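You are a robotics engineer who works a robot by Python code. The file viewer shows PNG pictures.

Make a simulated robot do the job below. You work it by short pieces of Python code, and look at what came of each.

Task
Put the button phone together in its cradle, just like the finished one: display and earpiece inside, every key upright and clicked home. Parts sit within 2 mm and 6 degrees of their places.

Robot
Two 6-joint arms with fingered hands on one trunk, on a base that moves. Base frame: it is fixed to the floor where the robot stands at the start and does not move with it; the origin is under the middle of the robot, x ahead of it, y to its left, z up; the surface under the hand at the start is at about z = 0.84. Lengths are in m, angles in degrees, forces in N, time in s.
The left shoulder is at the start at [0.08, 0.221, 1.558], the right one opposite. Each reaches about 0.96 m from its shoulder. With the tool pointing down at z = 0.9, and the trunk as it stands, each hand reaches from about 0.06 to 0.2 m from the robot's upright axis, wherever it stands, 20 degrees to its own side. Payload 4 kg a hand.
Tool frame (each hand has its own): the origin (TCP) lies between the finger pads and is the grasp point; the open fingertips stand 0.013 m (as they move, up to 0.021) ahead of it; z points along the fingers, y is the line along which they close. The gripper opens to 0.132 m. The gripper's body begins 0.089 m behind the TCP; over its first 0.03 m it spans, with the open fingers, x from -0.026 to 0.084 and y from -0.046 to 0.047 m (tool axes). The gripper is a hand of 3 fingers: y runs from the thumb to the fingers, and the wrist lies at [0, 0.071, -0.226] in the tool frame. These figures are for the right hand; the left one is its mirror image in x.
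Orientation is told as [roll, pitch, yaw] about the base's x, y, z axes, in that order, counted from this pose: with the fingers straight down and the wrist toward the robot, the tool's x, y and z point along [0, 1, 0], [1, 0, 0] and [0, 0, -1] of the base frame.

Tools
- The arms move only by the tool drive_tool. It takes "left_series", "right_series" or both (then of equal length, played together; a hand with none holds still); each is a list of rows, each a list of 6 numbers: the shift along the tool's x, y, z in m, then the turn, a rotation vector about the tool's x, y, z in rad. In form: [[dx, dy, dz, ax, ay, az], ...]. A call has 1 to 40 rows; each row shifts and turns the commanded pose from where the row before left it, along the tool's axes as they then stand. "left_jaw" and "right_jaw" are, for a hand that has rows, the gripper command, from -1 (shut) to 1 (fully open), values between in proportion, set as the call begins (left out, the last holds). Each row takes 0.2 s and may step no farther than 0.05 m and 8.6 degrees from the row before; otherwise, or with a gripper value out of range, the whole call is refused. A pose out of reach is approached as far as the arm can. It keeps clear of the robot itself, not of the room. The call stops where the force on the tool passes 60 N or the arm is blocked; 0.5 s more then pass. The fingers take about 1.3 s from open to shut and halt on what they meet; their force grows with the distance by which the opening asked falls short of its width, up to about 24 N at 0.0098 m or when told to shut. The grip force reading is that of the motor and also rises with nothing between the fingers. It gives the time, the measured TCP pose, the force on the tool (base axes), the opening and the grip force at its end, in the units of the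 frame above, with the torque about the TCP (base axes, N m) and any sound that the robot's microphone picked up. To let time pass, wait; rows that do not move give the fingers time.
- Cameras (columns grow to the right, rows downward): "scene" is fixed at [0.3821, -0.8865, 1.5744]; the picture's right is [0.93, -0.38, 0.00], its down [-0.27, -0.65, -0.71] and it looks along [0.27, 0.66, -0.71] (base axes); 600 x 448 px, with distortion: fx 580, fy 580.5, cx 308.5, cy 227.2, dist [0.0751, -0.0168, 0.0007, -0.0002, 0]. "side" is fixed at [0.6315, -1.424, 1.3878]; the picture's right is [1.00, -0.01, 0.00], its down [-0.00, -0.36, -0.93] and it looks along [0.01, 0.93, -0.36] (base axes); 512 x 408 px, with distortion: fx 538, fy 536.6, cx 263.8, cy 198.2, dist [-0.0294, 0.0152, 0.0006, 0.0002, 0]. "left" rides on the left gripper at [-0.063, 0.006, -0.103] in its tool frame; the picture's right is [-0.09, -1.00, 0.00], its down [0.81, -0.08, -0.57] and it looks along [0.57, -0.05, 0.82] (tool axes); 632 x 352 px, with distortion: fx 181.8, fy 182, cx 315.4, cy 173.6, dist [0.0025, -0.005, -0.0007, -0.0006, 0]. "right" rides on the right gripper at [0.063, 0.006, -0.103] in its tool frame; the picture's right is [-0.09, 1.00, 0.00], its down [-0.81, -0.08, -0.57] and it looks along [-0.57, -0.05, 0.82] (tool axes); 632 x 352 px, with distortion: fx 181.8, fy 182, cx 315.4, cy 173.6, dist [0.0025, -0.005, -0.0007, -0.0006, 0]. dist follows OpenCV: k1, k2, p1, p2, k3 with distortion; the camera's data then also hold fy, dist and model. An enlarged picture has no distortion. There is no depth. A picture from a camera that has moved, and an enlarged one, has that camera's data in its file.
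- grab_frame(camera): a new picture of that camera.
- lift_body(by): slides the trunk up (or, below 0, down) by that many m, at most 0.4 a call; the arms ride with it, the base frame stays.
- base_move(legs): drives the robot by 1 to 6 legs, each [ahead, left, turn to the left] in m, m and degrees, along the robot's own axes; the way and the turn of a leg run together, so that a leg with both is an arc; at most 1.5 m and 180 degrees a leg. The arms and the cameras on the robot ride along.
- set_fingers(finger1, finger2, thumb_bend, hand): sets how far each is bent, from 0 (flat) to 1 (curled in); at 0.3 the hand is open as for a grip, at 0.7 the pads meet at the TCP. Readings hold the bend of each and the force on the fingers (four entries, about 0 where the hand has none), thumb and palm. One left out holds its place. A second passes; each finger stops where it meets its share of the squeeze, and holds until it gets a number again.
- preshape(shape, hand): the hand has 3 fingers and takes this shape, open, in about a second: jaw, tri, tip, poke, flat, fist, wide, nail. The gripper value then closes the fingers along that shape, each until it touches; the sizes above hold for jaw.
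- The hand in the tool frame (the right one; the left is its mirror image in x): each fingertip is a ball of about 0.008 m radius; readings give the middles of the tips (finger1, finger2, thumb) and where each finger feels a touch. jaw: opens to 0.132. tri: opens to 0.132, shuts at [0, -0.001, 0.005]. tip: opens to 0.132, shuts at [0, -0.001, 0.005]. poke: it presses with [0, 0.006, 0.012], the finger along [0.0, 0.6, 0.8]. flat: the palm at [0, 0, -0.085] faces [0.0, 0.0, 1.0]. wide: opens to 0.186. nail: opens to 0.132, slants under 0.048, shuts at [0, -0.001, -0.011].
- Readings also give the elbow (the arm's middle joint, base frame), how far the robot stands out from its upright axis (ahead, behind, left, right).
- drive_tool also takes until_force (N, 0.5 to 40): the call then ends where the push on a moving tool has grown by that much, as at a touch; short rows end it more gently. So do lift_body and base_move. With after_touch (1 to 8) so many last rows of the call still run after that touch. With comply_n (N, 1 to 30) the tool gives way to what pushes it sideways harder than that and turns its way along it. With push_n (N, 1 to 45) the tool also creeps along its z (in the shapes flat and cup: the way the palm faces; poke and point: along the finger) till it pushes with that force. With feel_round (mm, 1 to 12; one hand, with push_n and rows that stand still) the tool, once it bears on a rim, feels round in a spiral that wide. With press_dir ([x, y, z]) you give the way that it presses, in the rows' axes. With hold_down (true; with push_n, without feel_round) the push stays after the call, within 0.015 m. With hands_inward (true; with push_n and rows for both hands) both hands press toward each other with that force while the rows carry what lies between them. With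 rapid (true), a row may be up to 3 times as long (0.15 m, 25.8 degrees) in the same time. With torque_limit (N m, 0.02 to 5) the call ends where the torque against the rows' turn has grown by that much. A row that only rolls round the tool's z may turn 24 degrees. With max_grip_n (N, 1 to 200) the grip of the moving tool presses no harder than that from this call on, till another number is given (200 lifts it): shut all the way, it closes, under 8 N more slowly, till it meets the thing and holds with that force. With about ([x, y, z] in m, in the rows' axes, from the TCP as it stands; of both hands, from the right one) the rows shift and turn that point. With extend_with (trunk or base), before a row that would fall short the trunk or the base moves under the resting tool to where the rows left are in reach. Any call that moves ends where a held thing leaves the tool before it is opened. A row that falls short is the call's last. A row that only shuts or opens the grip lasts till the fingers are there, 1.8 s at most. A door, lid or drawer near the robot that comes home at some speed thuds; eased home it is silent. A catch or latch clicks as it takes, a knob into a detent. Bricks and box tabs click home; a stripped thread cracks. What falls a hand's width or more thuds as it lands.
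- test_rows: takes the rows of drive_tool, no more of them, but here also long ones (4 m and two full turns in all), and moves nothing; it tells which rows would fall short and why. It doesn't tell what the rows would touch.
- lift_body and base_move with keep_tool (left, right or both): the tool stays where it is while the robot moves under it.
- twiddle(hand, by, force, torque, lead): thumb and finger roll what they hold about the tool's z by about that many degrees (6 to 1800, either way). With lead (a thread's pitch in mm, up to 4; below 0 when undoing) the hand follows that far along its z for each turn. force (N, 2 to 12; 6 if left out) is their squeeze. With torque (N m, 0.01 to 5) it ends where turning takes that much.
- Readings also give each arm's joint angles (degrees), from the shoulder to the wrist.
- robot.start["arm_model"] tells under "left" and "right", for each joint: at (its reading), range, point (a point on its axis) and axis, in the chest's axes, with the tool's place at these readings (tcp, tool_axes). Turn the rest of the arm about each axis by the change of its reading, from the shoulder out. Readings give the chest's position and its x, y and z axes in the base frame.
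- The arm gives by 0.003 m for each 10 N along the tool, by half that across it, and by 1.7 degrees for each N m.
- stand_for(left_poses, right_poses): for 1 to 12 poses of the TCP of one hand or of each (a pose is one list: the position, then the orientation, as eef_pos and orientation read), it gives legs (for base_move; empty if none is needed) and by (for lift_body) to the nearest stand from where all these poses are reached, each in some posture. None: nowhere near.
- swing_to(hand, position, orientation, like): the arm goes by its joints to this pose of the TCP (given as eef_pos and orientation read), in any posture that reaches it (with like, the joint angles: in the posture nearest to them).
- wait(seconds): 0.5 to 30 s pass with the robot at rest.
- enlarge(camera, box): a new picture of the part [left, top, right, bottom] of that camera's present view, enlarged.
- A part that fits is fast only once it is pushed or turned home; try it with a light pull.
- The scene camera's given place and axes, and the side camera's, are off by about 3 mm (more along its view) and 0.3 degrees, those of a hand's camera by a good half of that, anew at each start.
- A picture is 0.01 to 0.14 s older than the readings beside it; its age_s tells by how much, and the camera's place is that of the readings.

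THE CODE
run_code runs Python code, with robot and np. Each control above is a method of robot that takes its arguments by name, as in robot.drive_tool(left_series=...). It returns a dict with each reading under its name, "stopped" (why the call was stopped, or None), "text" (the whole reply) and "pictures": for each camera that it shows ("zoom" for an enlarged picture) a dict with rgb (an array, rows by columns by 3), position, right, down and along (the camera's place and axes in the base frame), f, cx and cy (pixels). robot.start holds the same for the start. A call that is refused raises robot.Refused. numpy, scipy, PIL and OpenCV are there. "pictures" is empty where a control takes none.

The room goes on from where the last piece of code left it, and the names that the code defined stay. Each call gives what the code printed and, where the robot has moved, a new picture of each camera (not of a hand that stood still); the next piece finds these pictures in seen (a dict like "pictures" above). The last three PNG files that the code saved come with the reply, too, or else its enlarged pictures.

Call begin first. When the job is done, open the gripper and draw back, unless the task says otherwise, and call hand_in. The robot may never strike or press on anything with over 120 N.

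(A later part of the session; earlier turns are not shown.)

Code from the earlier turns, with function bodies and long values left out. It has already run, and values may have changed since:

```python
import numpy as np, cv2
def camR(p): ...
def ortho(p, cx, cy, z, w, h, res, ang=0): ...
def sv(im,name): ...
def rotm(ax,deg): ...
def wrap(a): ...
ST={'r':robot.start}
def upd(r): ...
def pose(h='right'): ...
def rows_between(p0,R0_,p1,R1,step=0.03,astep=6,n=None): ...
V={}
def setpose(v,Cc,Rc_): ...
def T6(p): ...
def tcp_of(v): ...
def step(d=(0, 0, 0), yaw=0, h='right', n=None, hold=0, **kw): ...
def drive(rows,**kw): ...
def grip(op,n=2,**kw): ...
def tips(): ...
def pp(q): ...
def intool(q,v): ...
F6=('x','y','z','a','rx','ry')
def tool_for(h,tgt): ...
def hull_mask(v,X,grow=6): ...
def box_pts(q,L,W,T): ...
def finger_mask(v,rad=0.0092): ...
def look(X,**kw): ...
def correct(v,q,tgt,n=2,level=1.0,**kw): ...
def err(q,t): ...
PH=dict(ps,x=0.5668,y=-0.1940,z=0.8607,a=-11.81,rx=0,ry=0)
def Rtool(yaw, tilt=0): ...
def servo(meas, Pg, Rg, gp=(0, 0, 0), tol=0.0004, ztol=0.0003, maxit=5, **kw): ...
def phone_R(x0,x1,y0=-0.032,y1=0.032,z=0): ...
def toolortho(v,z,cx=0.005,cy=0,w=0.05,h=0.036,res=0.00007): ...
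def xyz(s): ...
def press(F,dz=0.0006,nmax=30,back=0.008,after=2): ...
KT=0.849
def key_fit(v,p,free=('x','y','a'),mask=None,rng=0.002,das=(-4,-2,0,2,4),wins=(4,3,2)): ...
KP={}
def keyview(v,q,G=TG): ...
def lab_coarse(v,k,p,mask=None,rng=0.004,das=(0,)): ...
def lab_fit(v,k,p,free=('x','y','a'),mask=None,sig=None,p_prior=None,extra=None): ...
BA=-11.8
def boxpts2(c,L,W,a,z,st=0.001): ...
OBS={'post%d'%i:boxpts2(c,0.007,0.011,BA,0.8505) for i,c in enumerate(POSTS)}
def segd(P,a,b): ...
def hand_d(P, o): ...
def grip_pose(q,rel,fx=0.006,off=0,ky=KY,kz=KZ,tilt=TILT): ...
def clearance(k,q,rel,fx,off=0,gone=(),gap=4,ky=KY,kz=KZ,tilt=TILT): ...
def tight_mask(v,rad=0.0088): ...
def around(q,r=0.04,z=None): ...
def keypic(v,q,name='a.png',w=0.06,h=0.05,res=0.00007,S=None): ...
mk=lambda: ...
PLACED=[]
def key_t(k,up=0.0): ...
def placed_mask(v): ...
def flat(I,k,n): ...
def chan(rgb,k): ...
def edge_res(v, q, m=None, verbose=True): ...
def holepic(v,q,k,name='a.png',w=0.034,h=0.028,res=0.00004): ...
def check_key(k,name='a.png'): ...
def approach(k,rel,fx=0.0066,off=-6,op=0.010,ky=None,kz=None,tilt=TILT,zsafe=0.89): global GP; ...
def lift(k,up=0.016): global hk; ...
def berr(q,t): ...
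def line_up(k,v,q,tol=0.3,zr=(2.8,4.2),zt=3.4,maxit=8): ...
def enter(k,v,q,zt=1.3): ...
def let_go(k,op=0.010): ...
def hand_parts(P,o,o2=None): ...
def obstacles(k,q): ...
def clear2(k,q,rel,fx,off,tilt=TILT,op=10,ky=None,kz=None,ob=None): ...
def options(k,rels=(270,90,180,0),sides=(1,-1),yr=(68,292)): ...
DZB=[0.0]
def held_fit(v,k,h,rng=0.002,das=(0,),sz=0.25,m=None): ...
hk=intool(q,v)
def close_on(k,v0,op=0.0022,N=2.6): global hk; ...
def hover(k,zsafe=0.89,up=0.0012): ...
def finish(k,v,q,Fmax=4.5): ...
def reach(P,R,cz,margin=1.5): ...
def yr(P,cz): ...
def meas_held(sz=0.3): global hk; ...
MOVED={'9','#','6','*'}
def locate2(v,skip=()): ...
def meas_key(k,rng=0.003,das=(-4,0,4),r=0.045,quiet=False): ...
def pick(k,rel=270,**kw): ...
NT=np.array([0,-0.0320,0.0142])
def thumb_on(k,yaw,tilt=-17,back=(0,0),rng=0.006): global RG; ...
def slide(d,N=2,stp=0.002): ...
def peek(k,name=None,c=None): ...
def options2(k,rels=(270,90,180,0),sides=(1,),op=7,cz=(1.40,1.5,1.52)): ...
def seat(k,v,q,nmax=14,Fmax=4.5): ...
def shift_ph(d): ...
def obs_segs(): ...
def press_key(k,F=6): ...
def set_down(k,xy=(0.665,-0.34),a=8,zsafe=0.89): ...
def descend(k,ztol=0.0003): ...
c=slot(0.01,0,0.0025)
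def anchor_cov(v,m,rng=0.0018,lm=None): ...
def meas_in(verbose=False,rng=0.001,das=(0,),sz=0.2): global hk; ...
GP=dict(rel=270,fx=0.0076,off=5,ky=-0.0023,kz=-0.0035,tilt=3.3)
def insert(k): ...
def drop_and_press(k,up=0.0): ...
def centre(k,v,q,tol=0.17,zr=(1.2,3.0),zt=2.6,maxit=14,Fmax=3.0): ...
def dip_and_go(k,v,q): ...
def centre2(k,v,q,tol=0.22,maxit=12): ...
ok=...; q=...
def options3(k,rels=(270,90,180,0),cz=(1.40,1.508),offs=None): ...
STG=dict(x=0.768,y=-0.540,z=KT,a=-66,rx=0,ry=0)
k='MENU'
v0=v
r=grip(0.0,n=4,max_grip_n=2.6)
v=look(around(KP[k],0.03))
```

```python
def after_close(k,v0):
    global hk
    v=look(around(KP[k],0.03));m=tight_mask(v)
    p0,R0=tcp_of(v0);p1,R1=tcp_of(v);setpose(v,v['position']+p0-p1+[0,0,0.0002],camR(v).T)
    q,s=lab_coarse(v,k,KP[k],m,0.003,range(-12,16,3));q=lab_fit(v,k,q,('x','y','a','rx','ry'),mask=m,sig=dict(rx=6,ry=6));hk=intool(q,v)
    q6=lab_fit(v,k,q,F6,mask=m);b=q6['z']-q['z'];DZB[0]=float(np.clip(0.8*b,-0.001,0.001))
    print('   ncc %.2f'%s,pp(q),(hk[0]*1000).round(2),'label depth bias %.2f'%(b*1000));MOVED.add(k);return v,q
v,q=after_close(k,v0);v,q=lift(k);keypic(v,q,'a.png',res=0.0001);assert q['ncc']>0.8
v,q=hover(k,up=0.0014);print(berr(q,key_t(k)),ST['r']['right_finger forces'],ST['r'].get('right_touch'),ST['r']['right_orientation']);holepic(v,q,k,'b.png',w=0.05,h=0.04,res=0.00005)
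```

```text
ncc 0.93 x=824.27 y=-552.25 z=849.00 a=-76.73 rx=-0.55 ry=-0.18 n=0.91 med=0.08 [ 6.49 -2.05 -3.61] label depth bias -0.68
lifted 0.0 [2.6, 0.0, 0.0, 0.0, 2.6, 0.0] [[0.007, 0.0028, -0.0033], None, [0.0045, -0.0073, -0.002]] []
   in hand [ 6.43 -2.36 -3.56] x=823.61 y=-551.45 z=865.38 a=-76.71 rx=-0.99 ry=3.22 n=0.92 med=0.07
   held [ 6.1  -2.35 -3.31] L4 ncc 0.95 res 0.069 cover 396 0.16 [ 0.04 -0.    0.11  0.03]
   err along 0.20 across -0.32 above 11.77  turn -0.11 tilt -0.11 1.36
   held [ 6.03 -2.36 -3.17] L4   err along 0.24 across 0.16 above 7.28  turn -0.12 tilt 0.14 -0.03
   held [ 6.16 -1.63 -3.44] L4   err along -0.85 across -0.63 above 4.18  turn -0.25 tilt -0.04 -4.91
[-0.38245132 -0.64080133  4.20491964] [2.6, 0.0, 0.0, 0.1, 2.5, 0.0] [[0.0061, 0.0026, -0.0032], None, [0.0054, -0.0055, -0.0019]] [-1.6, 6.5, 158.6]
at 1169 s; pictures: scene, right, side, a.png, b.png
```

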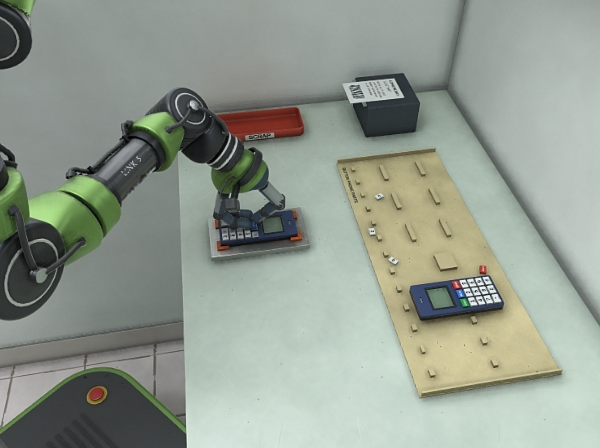

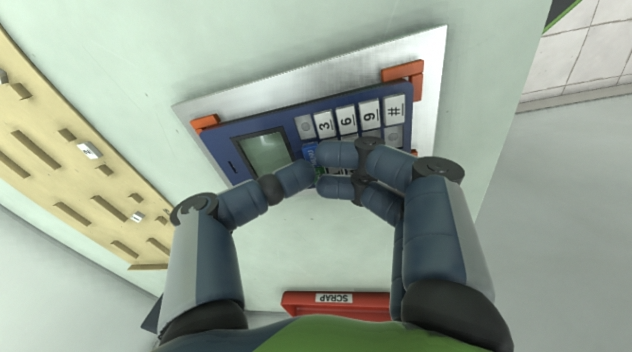

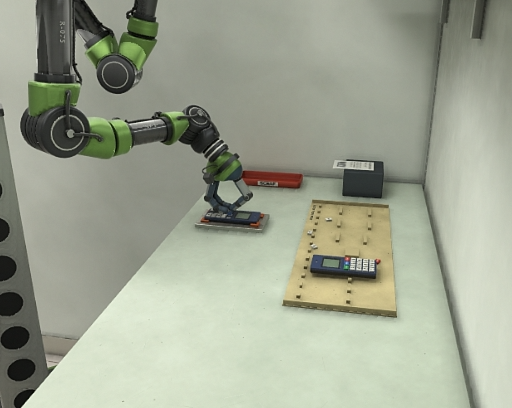

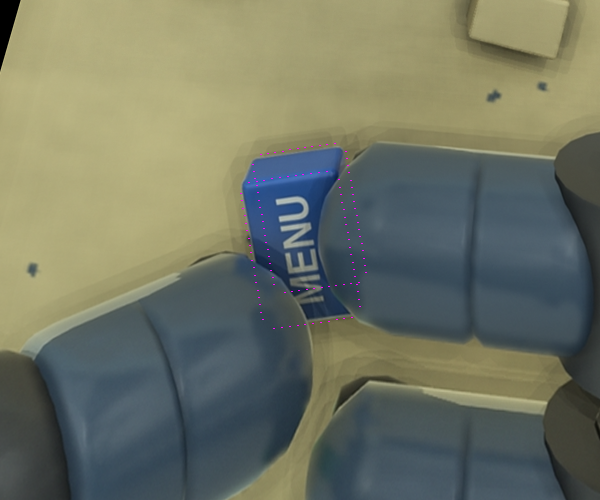

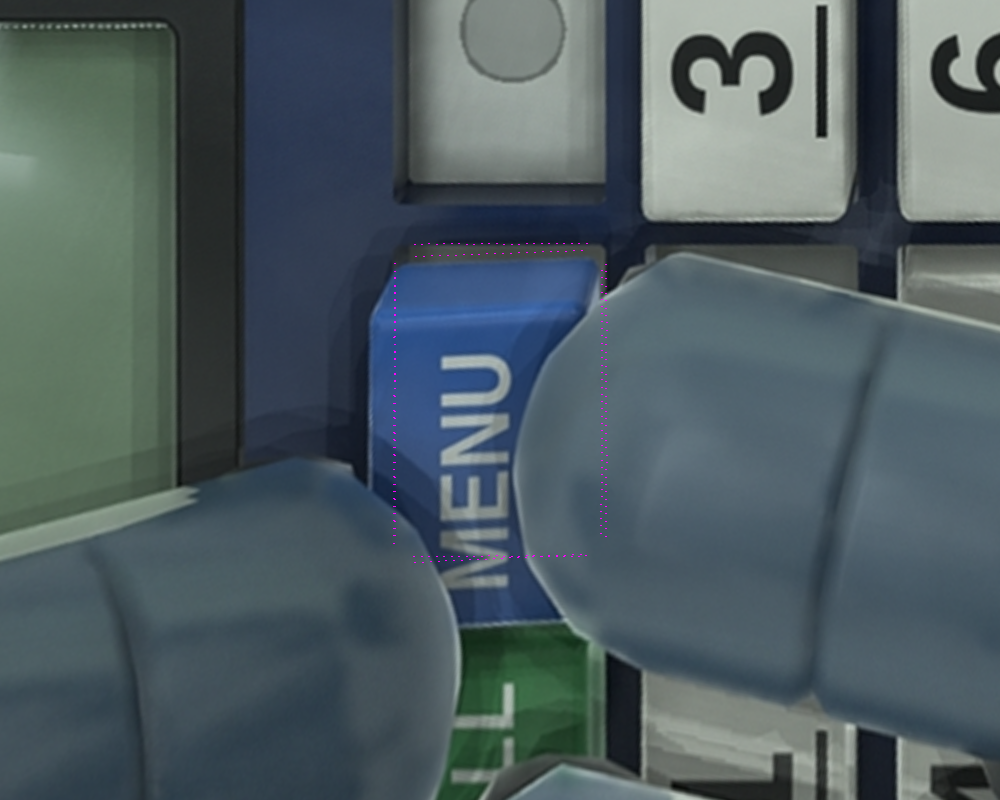

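```python
def line_up(k,v,q,tol=0.3,zr=(2.8,4.2),zt=3.5,maxit=10):
    t=key_t(k)
    for it in range(maxit):
        e=berr(q,t)
        if max(abs(q['rx']),abs(q['ry']))>2.8:
            correct(v,q,key_t(k,0.0043),n=3,level=0.8);v,q=meas_in(sz=0.1);err(q,t);continue
        if max(abs(e[:2]))<tol and zr[0]<e[2]<zr[1] and abs(wrap(q['a']-t['a']))<0.7: return v,q,True
        d=np.array([e[0],e[1],e[2]-zt]);d*=np.where(np.abs(d)>1.2,0.9,0.7);c=xyz(q)-rotm([0,0,1],t['a'])@d/1000
        correct(v,q,dict(q,x=c[0],y=c[1],z=c[2],a=q['a']-0.8*wrap(q['a']-t['a'])),n=1,level=0);v,q=meas_in(sz=0.1);err(q,t)
    return v,q,False
t=key_t(k);v,q,ok=line_up(k,v,q);print(ok,ST['r']['right_orientation'])
if ok:
    v,q=enter(k,v,q,zt=1.4);print(berr(q,t),ST['r'].get('right_touch'))
holepic(v,q,k,'b.png',w=0.05,h=0.04,res=0.00005)
```

```text
held [ 6.11 -1.53 -3.37] L4   err along 0.82 across -0.17 above 3.85  turn 0.20 tilt 0.20 -1.72
   held [ 6.06 -1.52 -3.28] L4   err along -0.03 across 0.20 above 3.40  turn 0.02 tilt 0.24 -2.19
True [-1.1, 2.7, 159.0]
   held [ 6.04 -1.53 -3.23] L4   err along -0.42 across -0.12 above 1.74  turn 0.16 tilt 0.40 -1.66
    [-0.7, 0.6, -0.4] [2.6, 0.0, 0.1, 0.0, 2.6, 0.0] []
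[-0.25705633 -0.08071024  1.74533084] [[0.0071, 0.0042, -0.0035], None, [0.0047, -0.006, -0.0019]]
at 1172 s; pictures: scene, right, side, b.png
```

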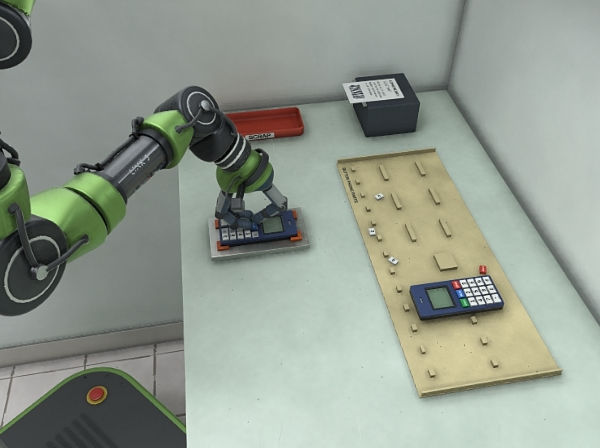

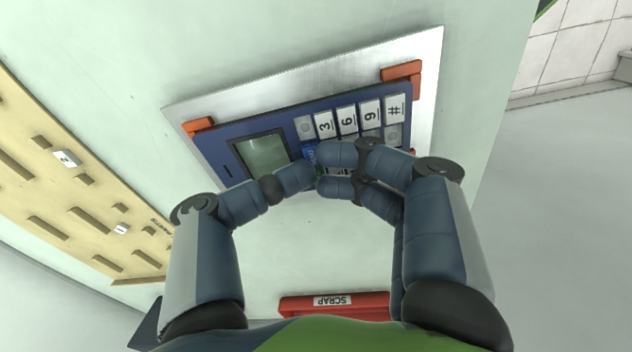

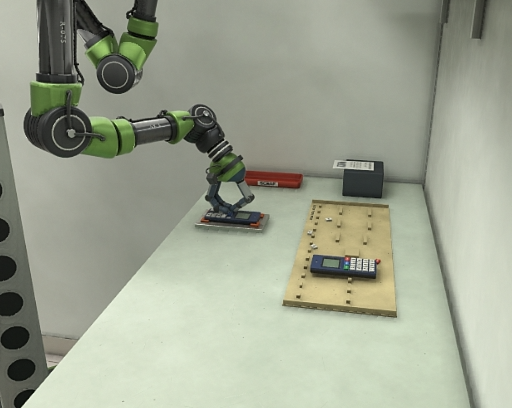

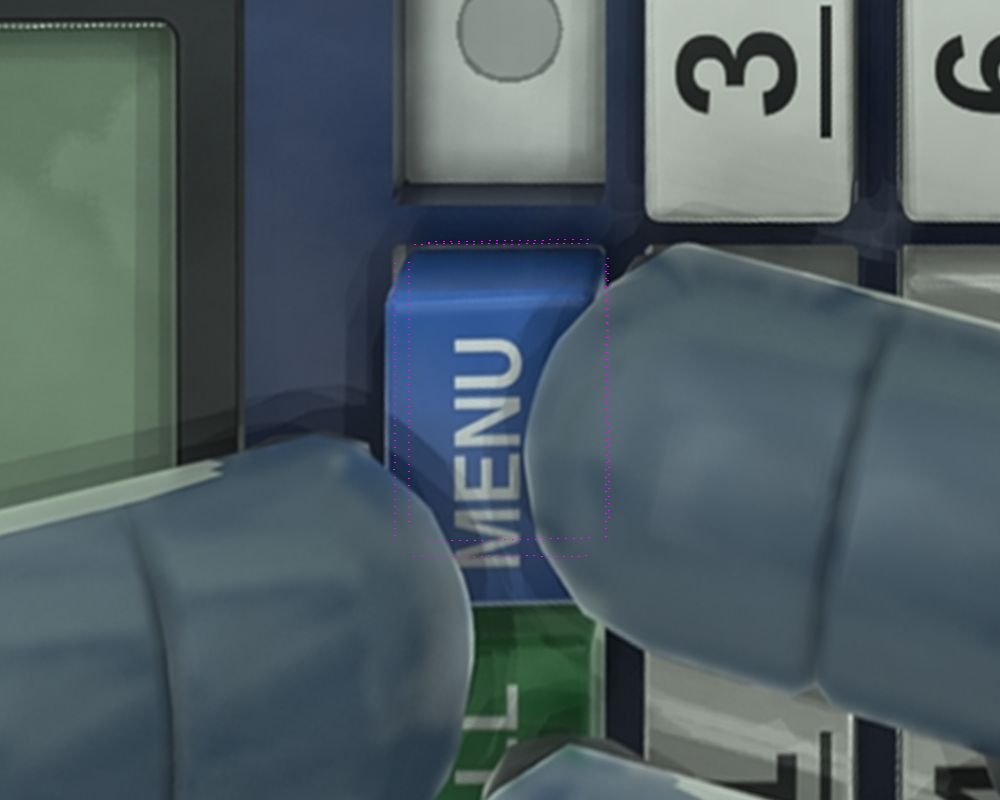

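```python
def cur_rel(): return 180 if 100<ST['r']['right_orientation'][2]%360<210 else 270
def press_key(k,F=6):
    rel=cur_rel();step([0,0,0.02],n=2);upd(robot.preshape(shape='jaw',hand='right'));grip(0.042)
    Rg=Rtool(PH['a']+rel,-12);X=xyz(key_t(k));p,Rt=pose();drive(rows_between(p,Rt,X+[0,0,0.02]-Rg@NT,Rg,0.01,4))
    def mc():
        v=look(phone_R(-0.066,0.048,-0.031,0.031,0.003));anchor_cov(v,finger_mask(v)|placed_mask(v)|hull_mask(v,box_pts(key_t(k,0.001),0.011,0.016,0.004),3),lm=finger_mask(v));return v
    v=servo(mc,X+[0,0,0.004],Rg,gp=NT,tol=0.0006,ztol=0.001,maxit=4)
    h=press(F,dz=0.0006,nmax=18,back=0.02,after=1)
    step([0,0,0.012],n=2);upd(robot.preshape(shape='nail',hand='right'));grip(0.010)
    P,R=grip_pose(key_t(k,0.022),rel,0.007,-4);p,Rt=pose();drive(rows_between(p,Rt,P,R,0.01,4))
    check_key(k);return h
def complete(k,v,q,Fmax=3.5):
    v,q,heard=seat(k,v,q,Fmax=Fmax)
    if heard: let_go(k);v,q3,q=check_key(k);PLACED.append(k);return v,q,True
    holepic(v,q,k,'c.png');print('no snap yet',ST['r'].get('right_touch'));e=berr(q,key_t(k))
    if e[2]+5*abs(np.radians(q['ry']))+7.5*abs(np.radians(q['rx']))>2.0: return v,q,False
    return drop_and_press(k,0.001)
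v,q,ok=complete(k,v,q);print(ok,PLACED)
```

```text
held [ 6.06 -1.53 -3.25] L4   err along -0.41 across 0.17 above 0.92  turn 0.20 tilt 0.29 -1.70
      [-0.05, -0.24, 0.52] [] [2.7, 0.1, 0.1, 0.0, 2.7, 0.1]
   held [ 6.11 -1.72 -3.3 ] L4   err along -0.21 across 0.18 above 0.97  turn 0.17 tilt 0.21 -0.70
      [0.01, 0.15, 0.24] [] [2.8, 0.1, 0.1, 0.0, 2.8, 0.0]
   held [ 6.12 -1.73 -3.31] L4   err along -0.22 across 0.26 above 0.39  turn 0.19 tilt -0.15 -0.61
      [-0.63, -0.57, 0.16] [] [2.9, 0.1, 0.0, 0.1, 2.9, 0.1]
   held [ 6.08 -1.85 -3.26] L4   err along -0.24 across -0.02 above 0.17  turn 0.19 tilt 0.21 0.21
      [0.21, 0.18, 1.06] [] [4.0, 0.6, 0.0, 0.0, 3.1, 0.0]
   held [ 6.   -2.02 -3.25] L4   err along -0.16 across 0.00 above -0.06  turn 0.03 tilt 0.01 0.94
      [0.79, 0.88, 4.23] [] [4.9, 1.0, 0.0, 0.0, 3.7, 0.1]
no snap yet [[0.0095, 0.0082, -0.0034], [-0.011, 0.0062, -0.0053], [0.0051, -0.0066, -0.0014]]
[]
check MENU ncc 0.99 seen 1.00
   err along -0.29 across -0.31 above 0.00  turn -0.05 tilt 0.00 0.00
   err along -0.21 across -0.07 above -0.51  turn -0.09 tilt 0.23 -0.56
   servo 0 [  0.55   0.79 -17.23] [ 0.14  0.   -0.12]
   servo 1 [ 0.05 -0.4   0.44] [ 0.09  0.   -0.12]
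[(888.6, -0.3, ''), (887.6, -0.3, ''), (887.7, 0.3, ''), (886.7, 0.2, ''), (886.6, 1.0, ''), (886.2, 3.6, ['heard: snap']), (886.9, 3.5, '')] [None, None, [0.0001, -0.0322, 0.0139]]
check MENU ncc 0.99 seen 1.00
   err along 0.00 across 0.03 above 0.00  turn -0.00 tilt 0.00 0.00
   err along 0.04 across 0.16 above -0.28  turn -0.04 tilt 0.14 -0.47
True ['9', '#', '6', '*', '7', '4', 'CALL', '3', '1', '5', 'MENU']
at 1199 s; pictures: scene, right, side, c.png, b.png, a.png
```

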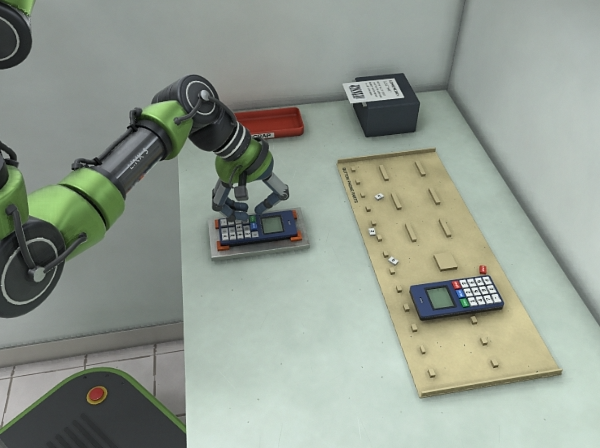

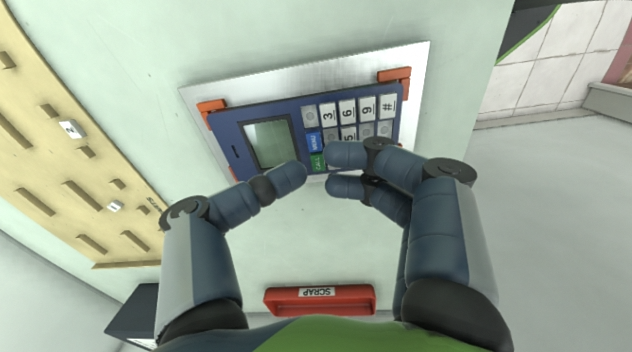

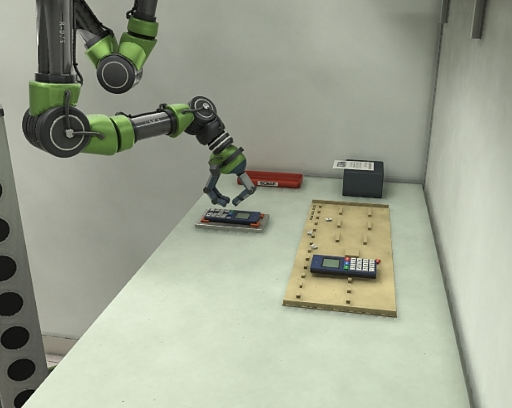

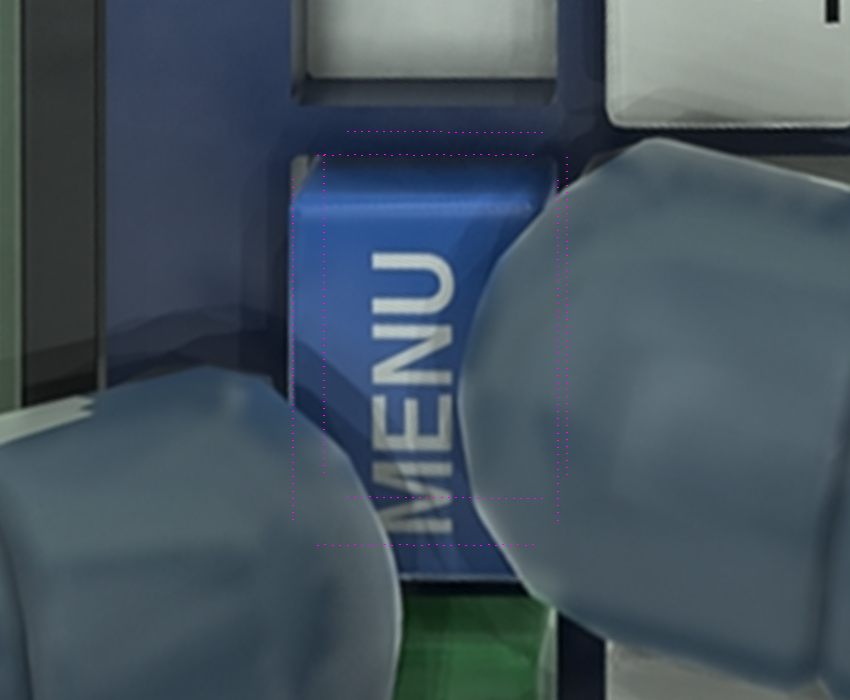

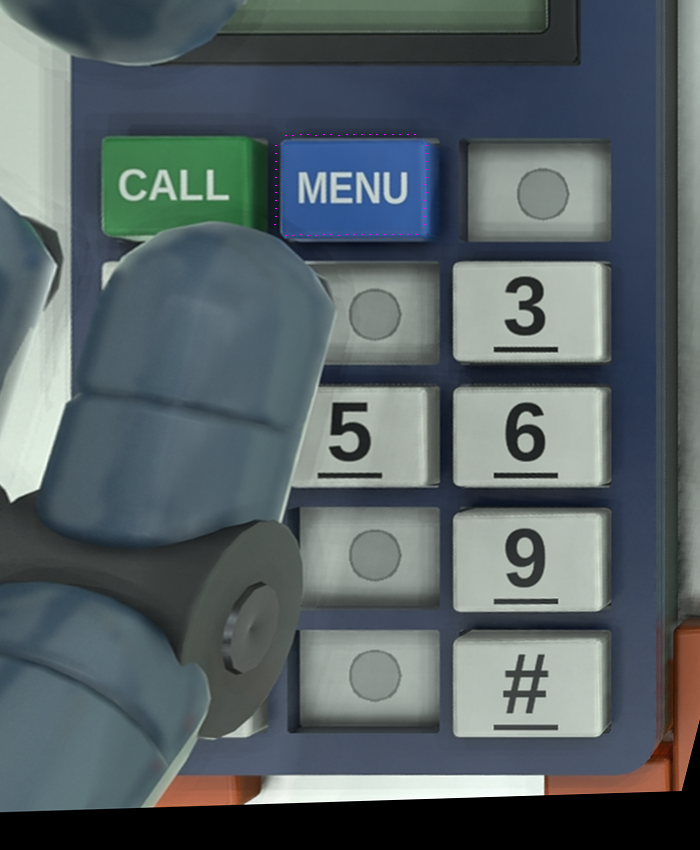

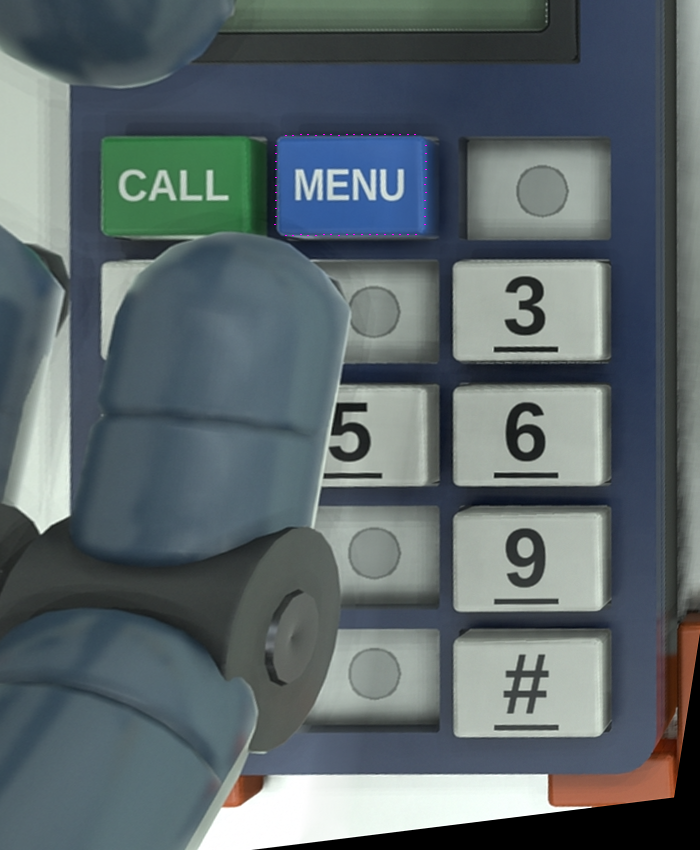

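```python
k='END';v=approach(k,180,fx=0.0064,off=-10,op=0.0055,ky=-0.0014,kz=-0.0039)
step([0,0,0.015],n=2)
w=look(around(dict(x=0.85,y=-0.385,z=0.847),0.045));print(locate2(w))
sv(np.hstack([ortho(w,0.85,-0.385,0.8435,0.08,0.08,0.000133),ortho(V['fin3'],0.85,-0.385,0.8435,0.08,0.08,0.000133)]),'a.png');print(w['position'],V['fin3']['position'])
```

```text
key END ncc 0.99 seen 1.00 res 0.017 xy 882.69 -412.0 a -32.9 in tool [ 5.24 -0.38 22.5 ] map 74 label dz 0.06
33
[ 0.83434196 -0.44786525  0.98738817] [ 0.89333658 -0.43885471  1.00000284]
at 1207 s; pictures: scene, right, side, a.png
```

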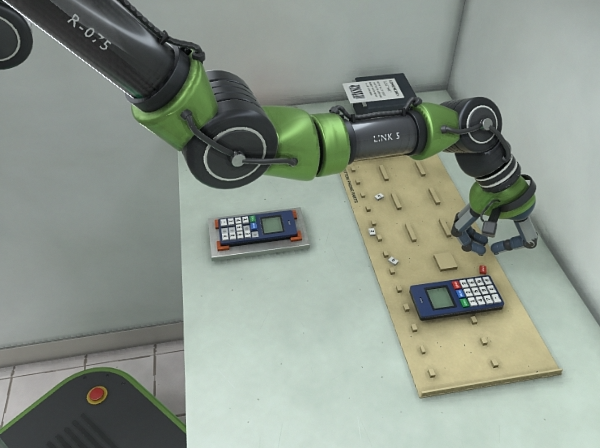

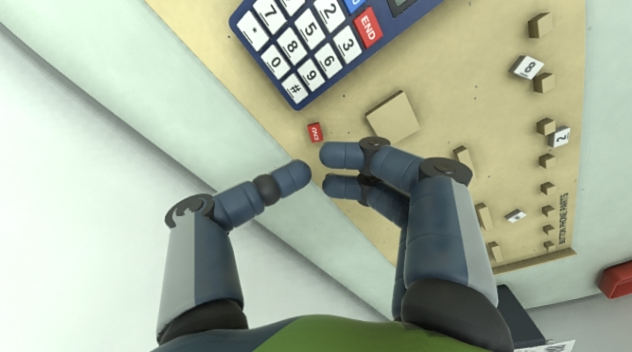

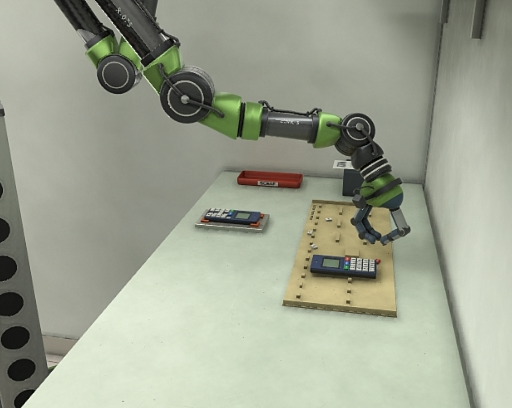

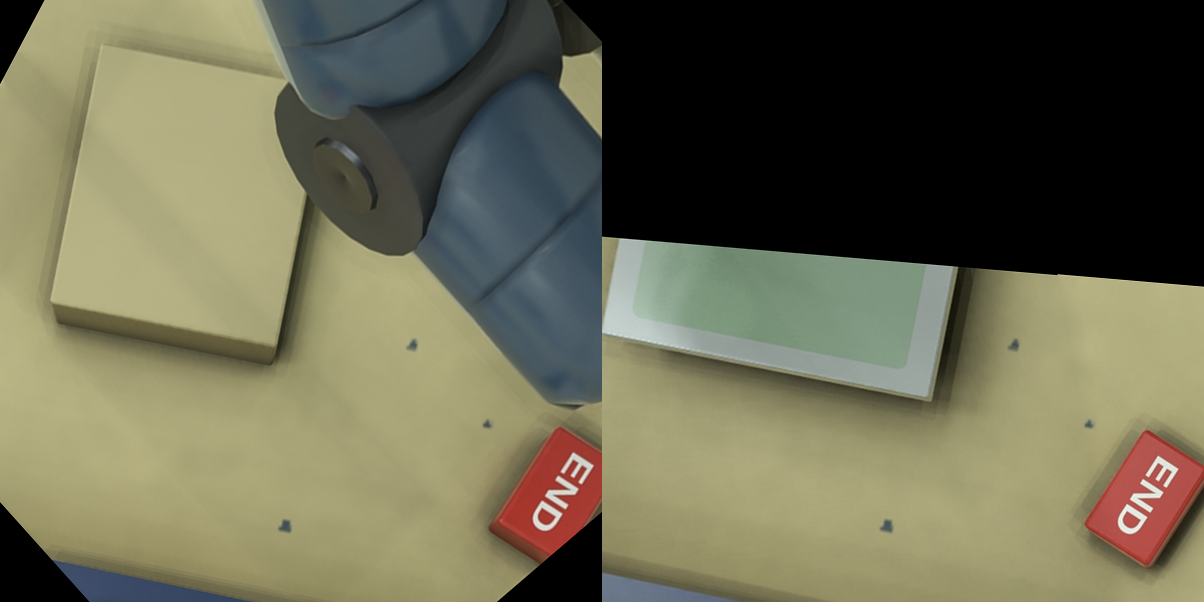

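```python
OBS['pad']=boxpts2([0.8352,-0.374],0.031,0.035,BA,0.8502,0.002)
c=clear2(k,KP[k],180,0.0064,-10,2.4,op=10.5,kz=-0.0039);print(c);assert c[0][0]>0.5
def pick_x(k,v=None):
    v=descend(k);v0=v
    r=grip(0.0,n=4,max_grip_n=2.6);ff=r['right_finger forces'];print('closed',ff,r.get('right_touch'),r['right_mean force'],tips()[:,1:].round(4).tolist())
    v,q=after_close(k,v0)
    if ff[4]<1 or ff[0]<1 or q['med']>0.2: keypic(v,q);raise RuntimeError('grip doubtful')
    v,q=lift(k);keypic(v,q,'a.png',res=0.0001)
    if q['ncc']<0.75: raise RuntimeError('key not in the hand')
    return v,q
GP['kz']=-0.0037
v=meas_key(k);v,q=pick_x(k)
v,q=hover(k,up=0.0016);t=key_t(k);v,q,ok=line_up(k,v,q,zr=(3.0,4.3),zt=3.7)
print(ok,berr(q,t),ST['r']['right_finger forces'],ST['r'].get('right_touch'),ST['r']['right_orientation']);holepic(v,q,k,'b.png',w=0.05,h=0.04,res=0.00005)
```

```text
[(0.5, 'pad', 'f1'), (9.0, 'phone', 'f2')]
Traceback (most recent call last):
  File "code197", line 2, in <module>
    c=clear2(k,KP[k],180,0.0064,-10,2.4,op=10.5,kz=-0.0039);print(c);assert c[0][0]>0.5
                                                                            ^^^^^^^^^^^
AssertionError
at 1207 s; pictures: none, as the robot has not moved
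```

```python
for off in (-10,-14,-18): print(off,clear2(k,KP[k],180,0.0064,off,2.0,op=10.5,kz=-0.0037))
def pick_x(k):
    v=descend(k);v0=v
    r=grip(0.0,n=4,max_grip_n=2.6);ff=r['right_finger forces'];print('closed',ff,r.get('right_touch'),r['right_mean force'],tips()[:,1:].round(4).tolist())
    v,q=after_close(k,v0)
    if ff[4]<1 or ff[0]<1 or q['med']>0.2: keypic(v,q);raise RuntimeError('grip doubtful')
    v,q=lift(k);keypic(v,q,'a.png',res=0.0001)
    if q['ncc']<0.75: raise RuntimeError('key not in the hand')
    return v,q
v=approach(k,180,fx=0.0064,off=-15,op=0.0055,ky=-0.0014,kz=-0.00375,tilt=2.0)
v,q=pick_x(k)
v,q=hover(k,up=0.0016);t=key_t(k);v,q,ok=line_up(k,v,q,zr=(3.0,4.3),zt=3.7)
print(ok,berr(q,t),ST['r']['right_finger forces'],ST['r'].get('right_touch'),ST['r']['right_orientation']);holepic(v,q,k,'b.png',w=0.05,h=0.04,res=0.00005)
```

```text
-10 [(0.9, 'pad', 'f1'), (9.0, 'phone', 'f2')]
-14 [(0.8, 'pad', 'f1'), (9.0, 'phone', 'f2')]
-18 [(1.0, 'pad', 'f1'), (9.0, 'phone', 'f2')]
   key END ncc 0.99 seen 1.00 res 0.019 xy 882.69 -412.0 a -32.8 in tool [ 6.98 -0.23 20.72] map 73 label dz 0.06
   [map 72 dz 0.06]   servo 0 [ -0.68  -0.32 -19.96] [ 0.51 -0.04  0.24]
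   [map 66 dz 0.26]   servo 1 [ 0.16  0.46 -0.18] [0.04 0.18 0.22]
   [map 67 dz 0.26]   servo 0 [ 0.16  0.46 -4.68] [0.05 0.17 0.22]
   [map 55 dz 0.21]   servo 1 [-0.99 -0.73  0.23] [0.03 0.13 0.21]
   [map 61 dz 0.29]   servo 2 [0.75 0.11 0.7 ] [0.02 0.2  0.23]
   [map 67 dz 0.14]   servo 3 [-0.17 -0.11 -0.61] [-0.17 -0.3  -0.23]
   [map 61 dz 0.20]   servo 4 [0.47 0.11 0.7 ] [ 0.01  0.03 -0.26]
   [map 64 dz 0.25]   servo 5 [-0.35 -0.57 -0.62] [ 0.02  0.05 -0.27]
   [map 63 dz 0.24]   servo 6 [-0.16 -0.13 -0.03] [-0.01  0.05 -0.27]
   forces [0.0, 0.1, 0.0, 0.0, 0.0, 0.0] None
closed [2.9, 0.0, 0.0, 0.0, 3.7, 0.0] [[0.007, 0.0044, -0.0013], None, [0.0039, -0.0049, -0.0025]] [-0.04, -0.36, 0.65] [[0.0098, -0.01], [0.006, -0.0114], [-0.0077, -0.0111]]
   ncc 0.96 x=882.47 y=-411.45 z=849.00 a=-30.79 rx=0.09 ry=0.23 n=0.85 med=0.04 [ 6.4  -0.8  -3.53] label depth bias -0.52
lifted 0.0 [2.6, 0.0, 0.1, 0.0, 2.7, 0.0] [[0.0074, 0.0053, -0.0019], None, [0.0043, -0.0054, -0.0017]] []
   in hand [ 6.45 -0.48 -3.51] x=881.51 y=-411.88 z=865.17 a=-31.02 rx=-2.64 ry=-1.70 n=0.70 med=0.08
   held [ 6.17 -0.86 -3.8 ] L2 ncc 0.88 res 0.063 cover 199 0.23 [0.02 0.04 0.   0.  ]
   err along 1.21 across 0.14 above 13.32  turn -1.26 tilt -4.23 5.57
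   held [ 6.18 -0.85 -3.83] L1   err along -0.44 across 0.38 above 6.96  turn -0.51 tilt -1.19 1.41
   held [ 6.12 -0.86 -3.73] L1   err along 0.42 across -0.38 above 3.83  turn 0.07 tilt -1.23 1.85
   held [ 6.13 -0.86 -3.74] L1   err along 0.39 across -0.19 above 3.92  turn 0.05 tilt -1.18 1.52
   held [ 6.16 -0.85 -3.78] L1   err along -0.35 across 0.51 above 3.57  turn 0.04 tilt -1.19 1.72
   held [ 6.19 -0.85 -3.84] L1   err along -0.55 across 0.44 above 3.43  turn 0.08 tilt -1.30 1.75
   held [ 6.18 -0.85 -3.81] L1   err along 0.20 across -0.27 above 3.70  turn 0.04 tilt -1.22 1.44
   held [ 6.18 -0.85 -3.81] L1   err along 0.26 across -0.35 above 3.75  turn 0.05 tilt -1.22 1.44
   held [ 6.17 -0.85 -3.81] L1   err along 0.26 across -0.03 above 4.01  turn 0.03 tilt -1.21 1.43
True [ 0.11837488 -0.14425225  4.00981298] [2.8, 0.0, 0.1, 0.1, 2.9, 0.1] [[0.0075, 0.0045, -0.0021], None, [0.0055, -0.0053, -0.0008]] [-6.4, 2.9, 152.9]
at 1228 s; pictures: scene, right, side, a.png, b.png
```

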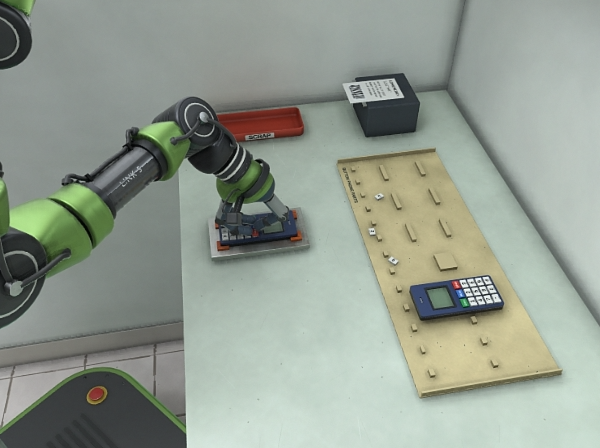

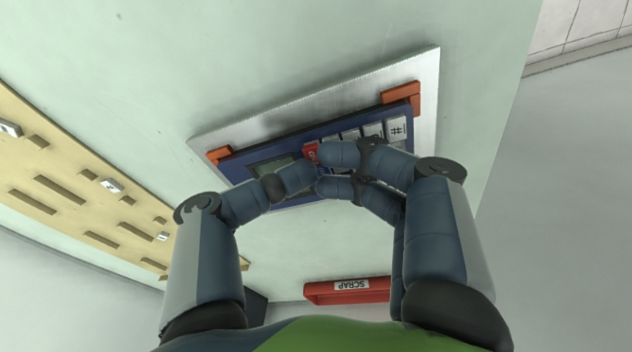

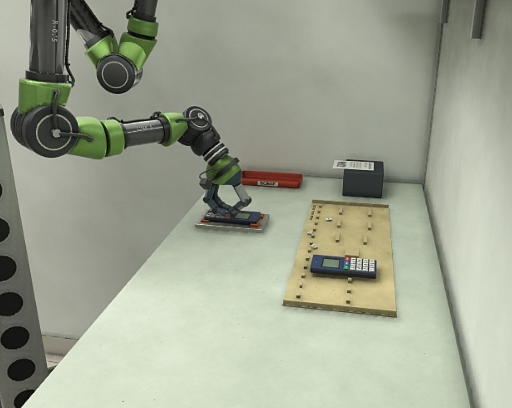

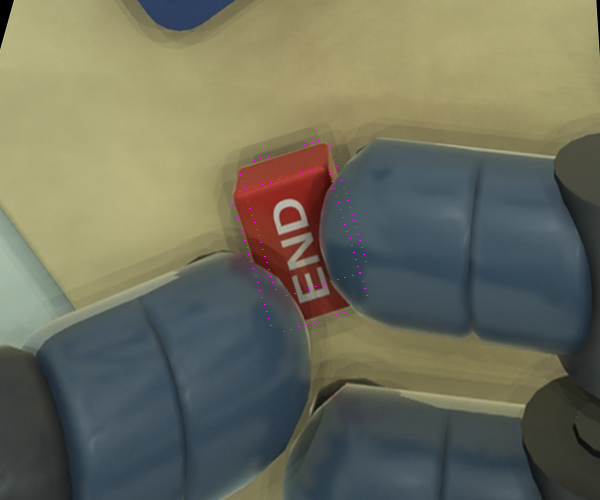

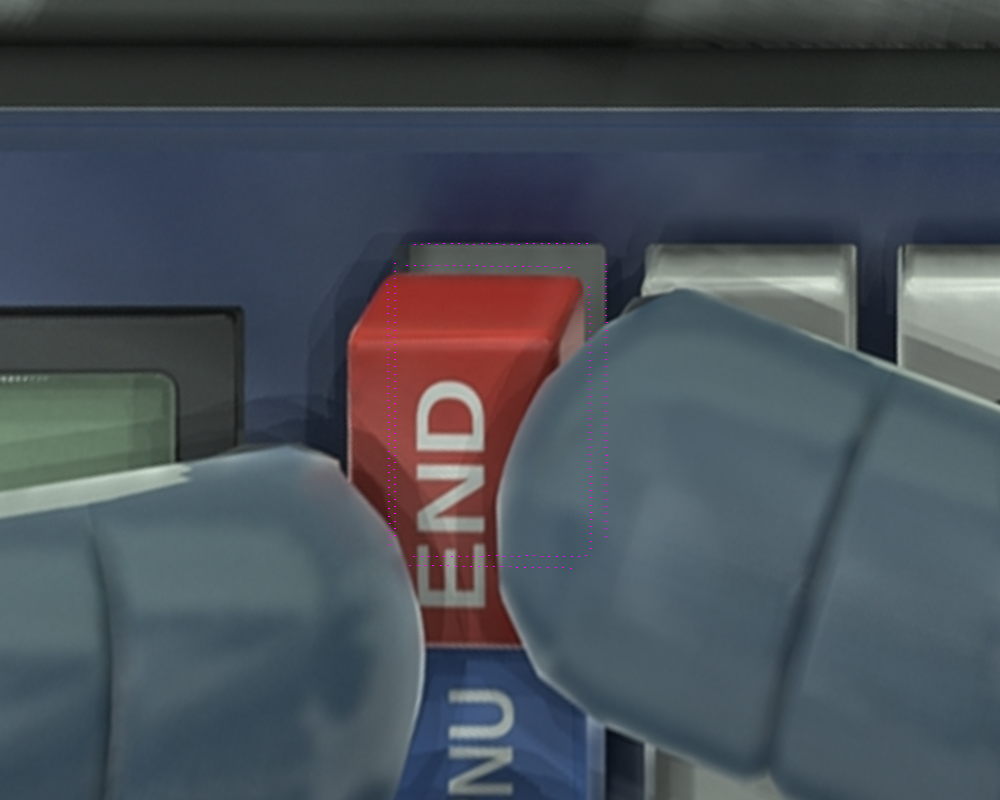

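```python
v,q=enter(k,v,q,zt=2.2);print(ST['r'].get('right_touch'))
v,q,ok=centre2(k,v,q);print(ok,ST['r'].get('right_touch'),ST['r']['right_force']);holepic(v,q,k,'b.png',w=0.05,h=0.04,res=0.00005)
```

```text
held [ 6.16 -0.99 -3.82] L1   err along 1.06 across 0.45 above 2.95  turn 0.26 tilt -0.26 2.97
    [-0.5, -0.7, 1.7] [5.6, 0.1, 0.0, 0.0, 3.9, 0.1] []
[[0.0093, 0.0072, -0.0027], None, [0.0048, -0.0059, -0.0013]]
     bottom [0.78 0.42 2.95] 5.6 0.1 3.9
   held [ 6.15 -0.75 -3.76] L1   err along 0.97 across 0.38 above 3.11  turn -0.23 tilt -1.27 0.68
     bottom [0.91 0.26 3.11] 6.1 0.1 3.5
   held [ 6.14 -0.64 -3.68] L1   err along -0.14 across 0.11 above 3.08  turn -0.61 tilt -1.21 -0.38
     bottom [-0.1  -0.01  3.08] 5.6 0.0 3.4
   held [ 6.1  -0.63 -3.61] L1   err along -0.15 across 0.13 above 2.99  turn -0.71 tilt -1.15 -0.52
     bottom [-0.11  0.02  2.99] 5.7 0.0 3.3
   held [ 6.07 -0.63 -3.56] L1   err along -0.14 across 0.16 above 2.95  turn -0.71 tilt -1.12 -0.54
     bottom [-0.09  0.05  2.95] 5.6 0.1 3.3
   held [ 6.05 -0.63 -3.51] L1   err along -0.13 across 0.19 above 2.90  turn -0.70 tilt -1.06 -0.55
     bottom [-0.08  0.09  2.9 ] 5.7 0.0 3.3
   held [ 6.02 -0.67 -3.47] L1   err along -0.11 across 0.22 above 2.85  turn -0.67 tilt -0.96 -0.39
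     bottom [-0.07  0.13  2.85] 5.7 0.0 3.6
   held [ 6.01 -0.67 -3.45] L1   err along -0.10 across 0.23 above 2.84  turn -0.67 tilt -0.97 -0.41
     bottom [-0.06  0.13  2.84] 5.7 0.0 3.7
   held [ 5.99 -0.67 -3.43] L1   err along -0.10 across 0.24 above 2.82  turn -0.67 tilt -0.95 -0.45
     bottom [-0.05  0.15  2.82] 5.8 0.0 3.6
   held [ 5.98 -0.68 -3.41] L1   err along -0.09 across 0.25 above 2.80  turn -0.68 tilt -0.92 -0.47
     bottom [-0.05  0.16  2.8 ] 5.7 0.0 3.5
   held [ 5.97 -0.68 -3.4 ] L1   err along -0.09 across 0.26 above 2.79  turn -0.68 tilt -0.96 -0.46
     bottom [-0.04  0.17  2.79] 5.9 0.0 3.6
   held [ 5.97 -0.66 -3.38] L1   err along -0.20 across 0.10 above 2.86  turn -0.71 tilt -0.75 -0.72
     bottom [-0.13  0.03  2.86] 5.7 0.0 3.5
   held [ 5.96 -0.68 -3.37] L1   err along -0.25 across 0.02 above 2.85  turn -0.90 tilt -0.73 -0.57
False [[0.0099, 0.0069, -0.0027], None, [0.0045, -0.0051, -0.0009]] [0.2, 1.1, 2.0]
at 1239 s; pictures: scene, side, b.png
```

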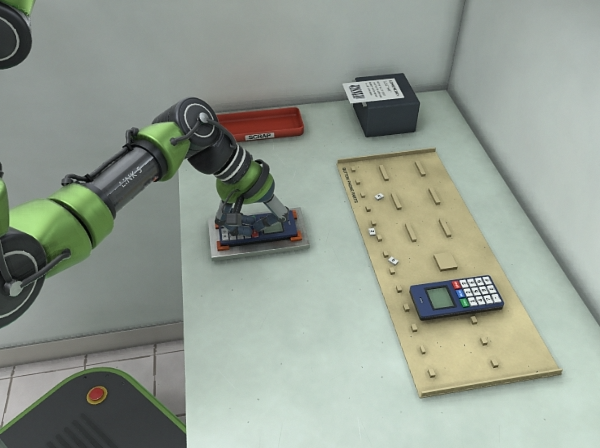

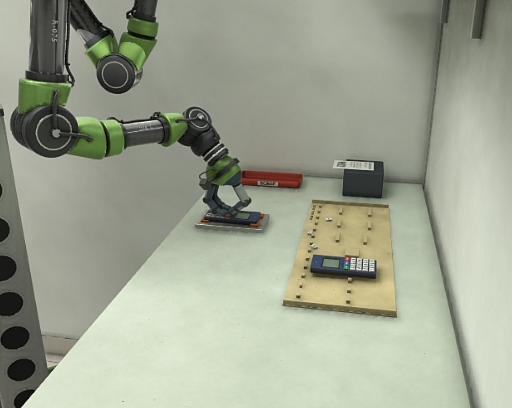

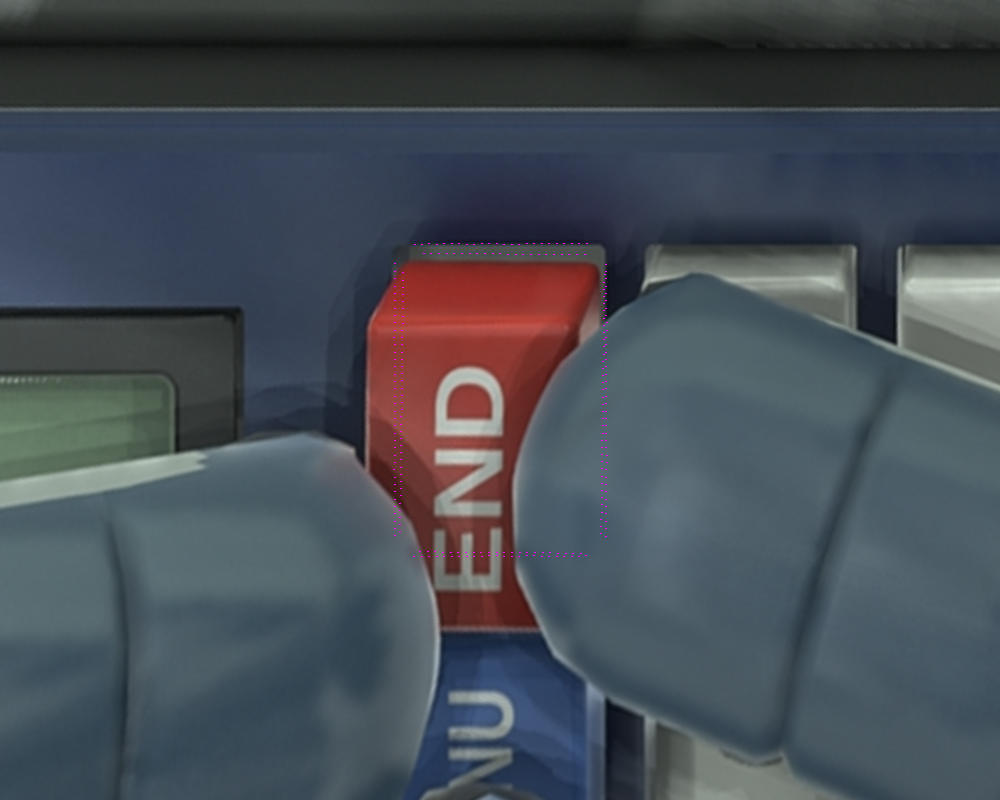

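```python
def lean_in(k,v,q,rx,ry,N=(0.014,0.010,-0.001),dz=0.0):
    t=key_t(k);p,Rt=tcp_of(v);h=intool(q,v);zN=(p+Rt@np.array(N))[2]
    tg=dict(t,rx=rx,ry=ry);R,_=T6(tg);c=xyz(t)-[0,0,0.0055]+R@[0,0,0.0055];tg.update(x=c[0],y=c[1],z=c[2])
    P,R1=tool_for(h,tg);tg['z']+=zN+dz-(P+R1@np.array(N))[2];print('   aim above %.2f'%((tg['z']-t['z'])*1000))
    correct(v,q,tg,n=4,level=1);v,q=meas_in(sz=0.1);err(q,t);return v,q
v,q=lean_in(k,v,q,-2.0,3.0,dz=0.0002);print(berr(q,t),ST['r']['right_finger forces'],ST['r'].get('right_touch'),ST['r']['right_orientation'])
v,q,ok=centre2(k,v,q,maxit=7);print(ok,ST['r'].get('right_touch'),ST['r']['right_force']);holepic(v,q,k,'b.png',w=0.05,h=0.04,res=0.00005)
```

```text
aim above 2.18
   held [ 5.89 -1.4  -3.38] L1   err along 0.87 across 0.03 above 1.56  turn -0.15 tilt -1.90 9.17
[-0.00829733 -0.15419295  1.62973889] [4.4, 0.0, 0.0, 0.0, 3.0, 0.1] [[0.0088, 0.0052, -0.0031], None, [0.0051, -0.0055, -0.0006]] [-4.5, -0.2, 153.5]
     bottom [-0.01 -0.15  1.63] 4.4 0.0 3.0
True [[0.0088, 0.0052, -0.0031], None, [0.0051, -0.0055, -0.0006]] [-0.4, -0.1, 0.7]
at 1241 s; pictures: scene, right, side, b.png
```

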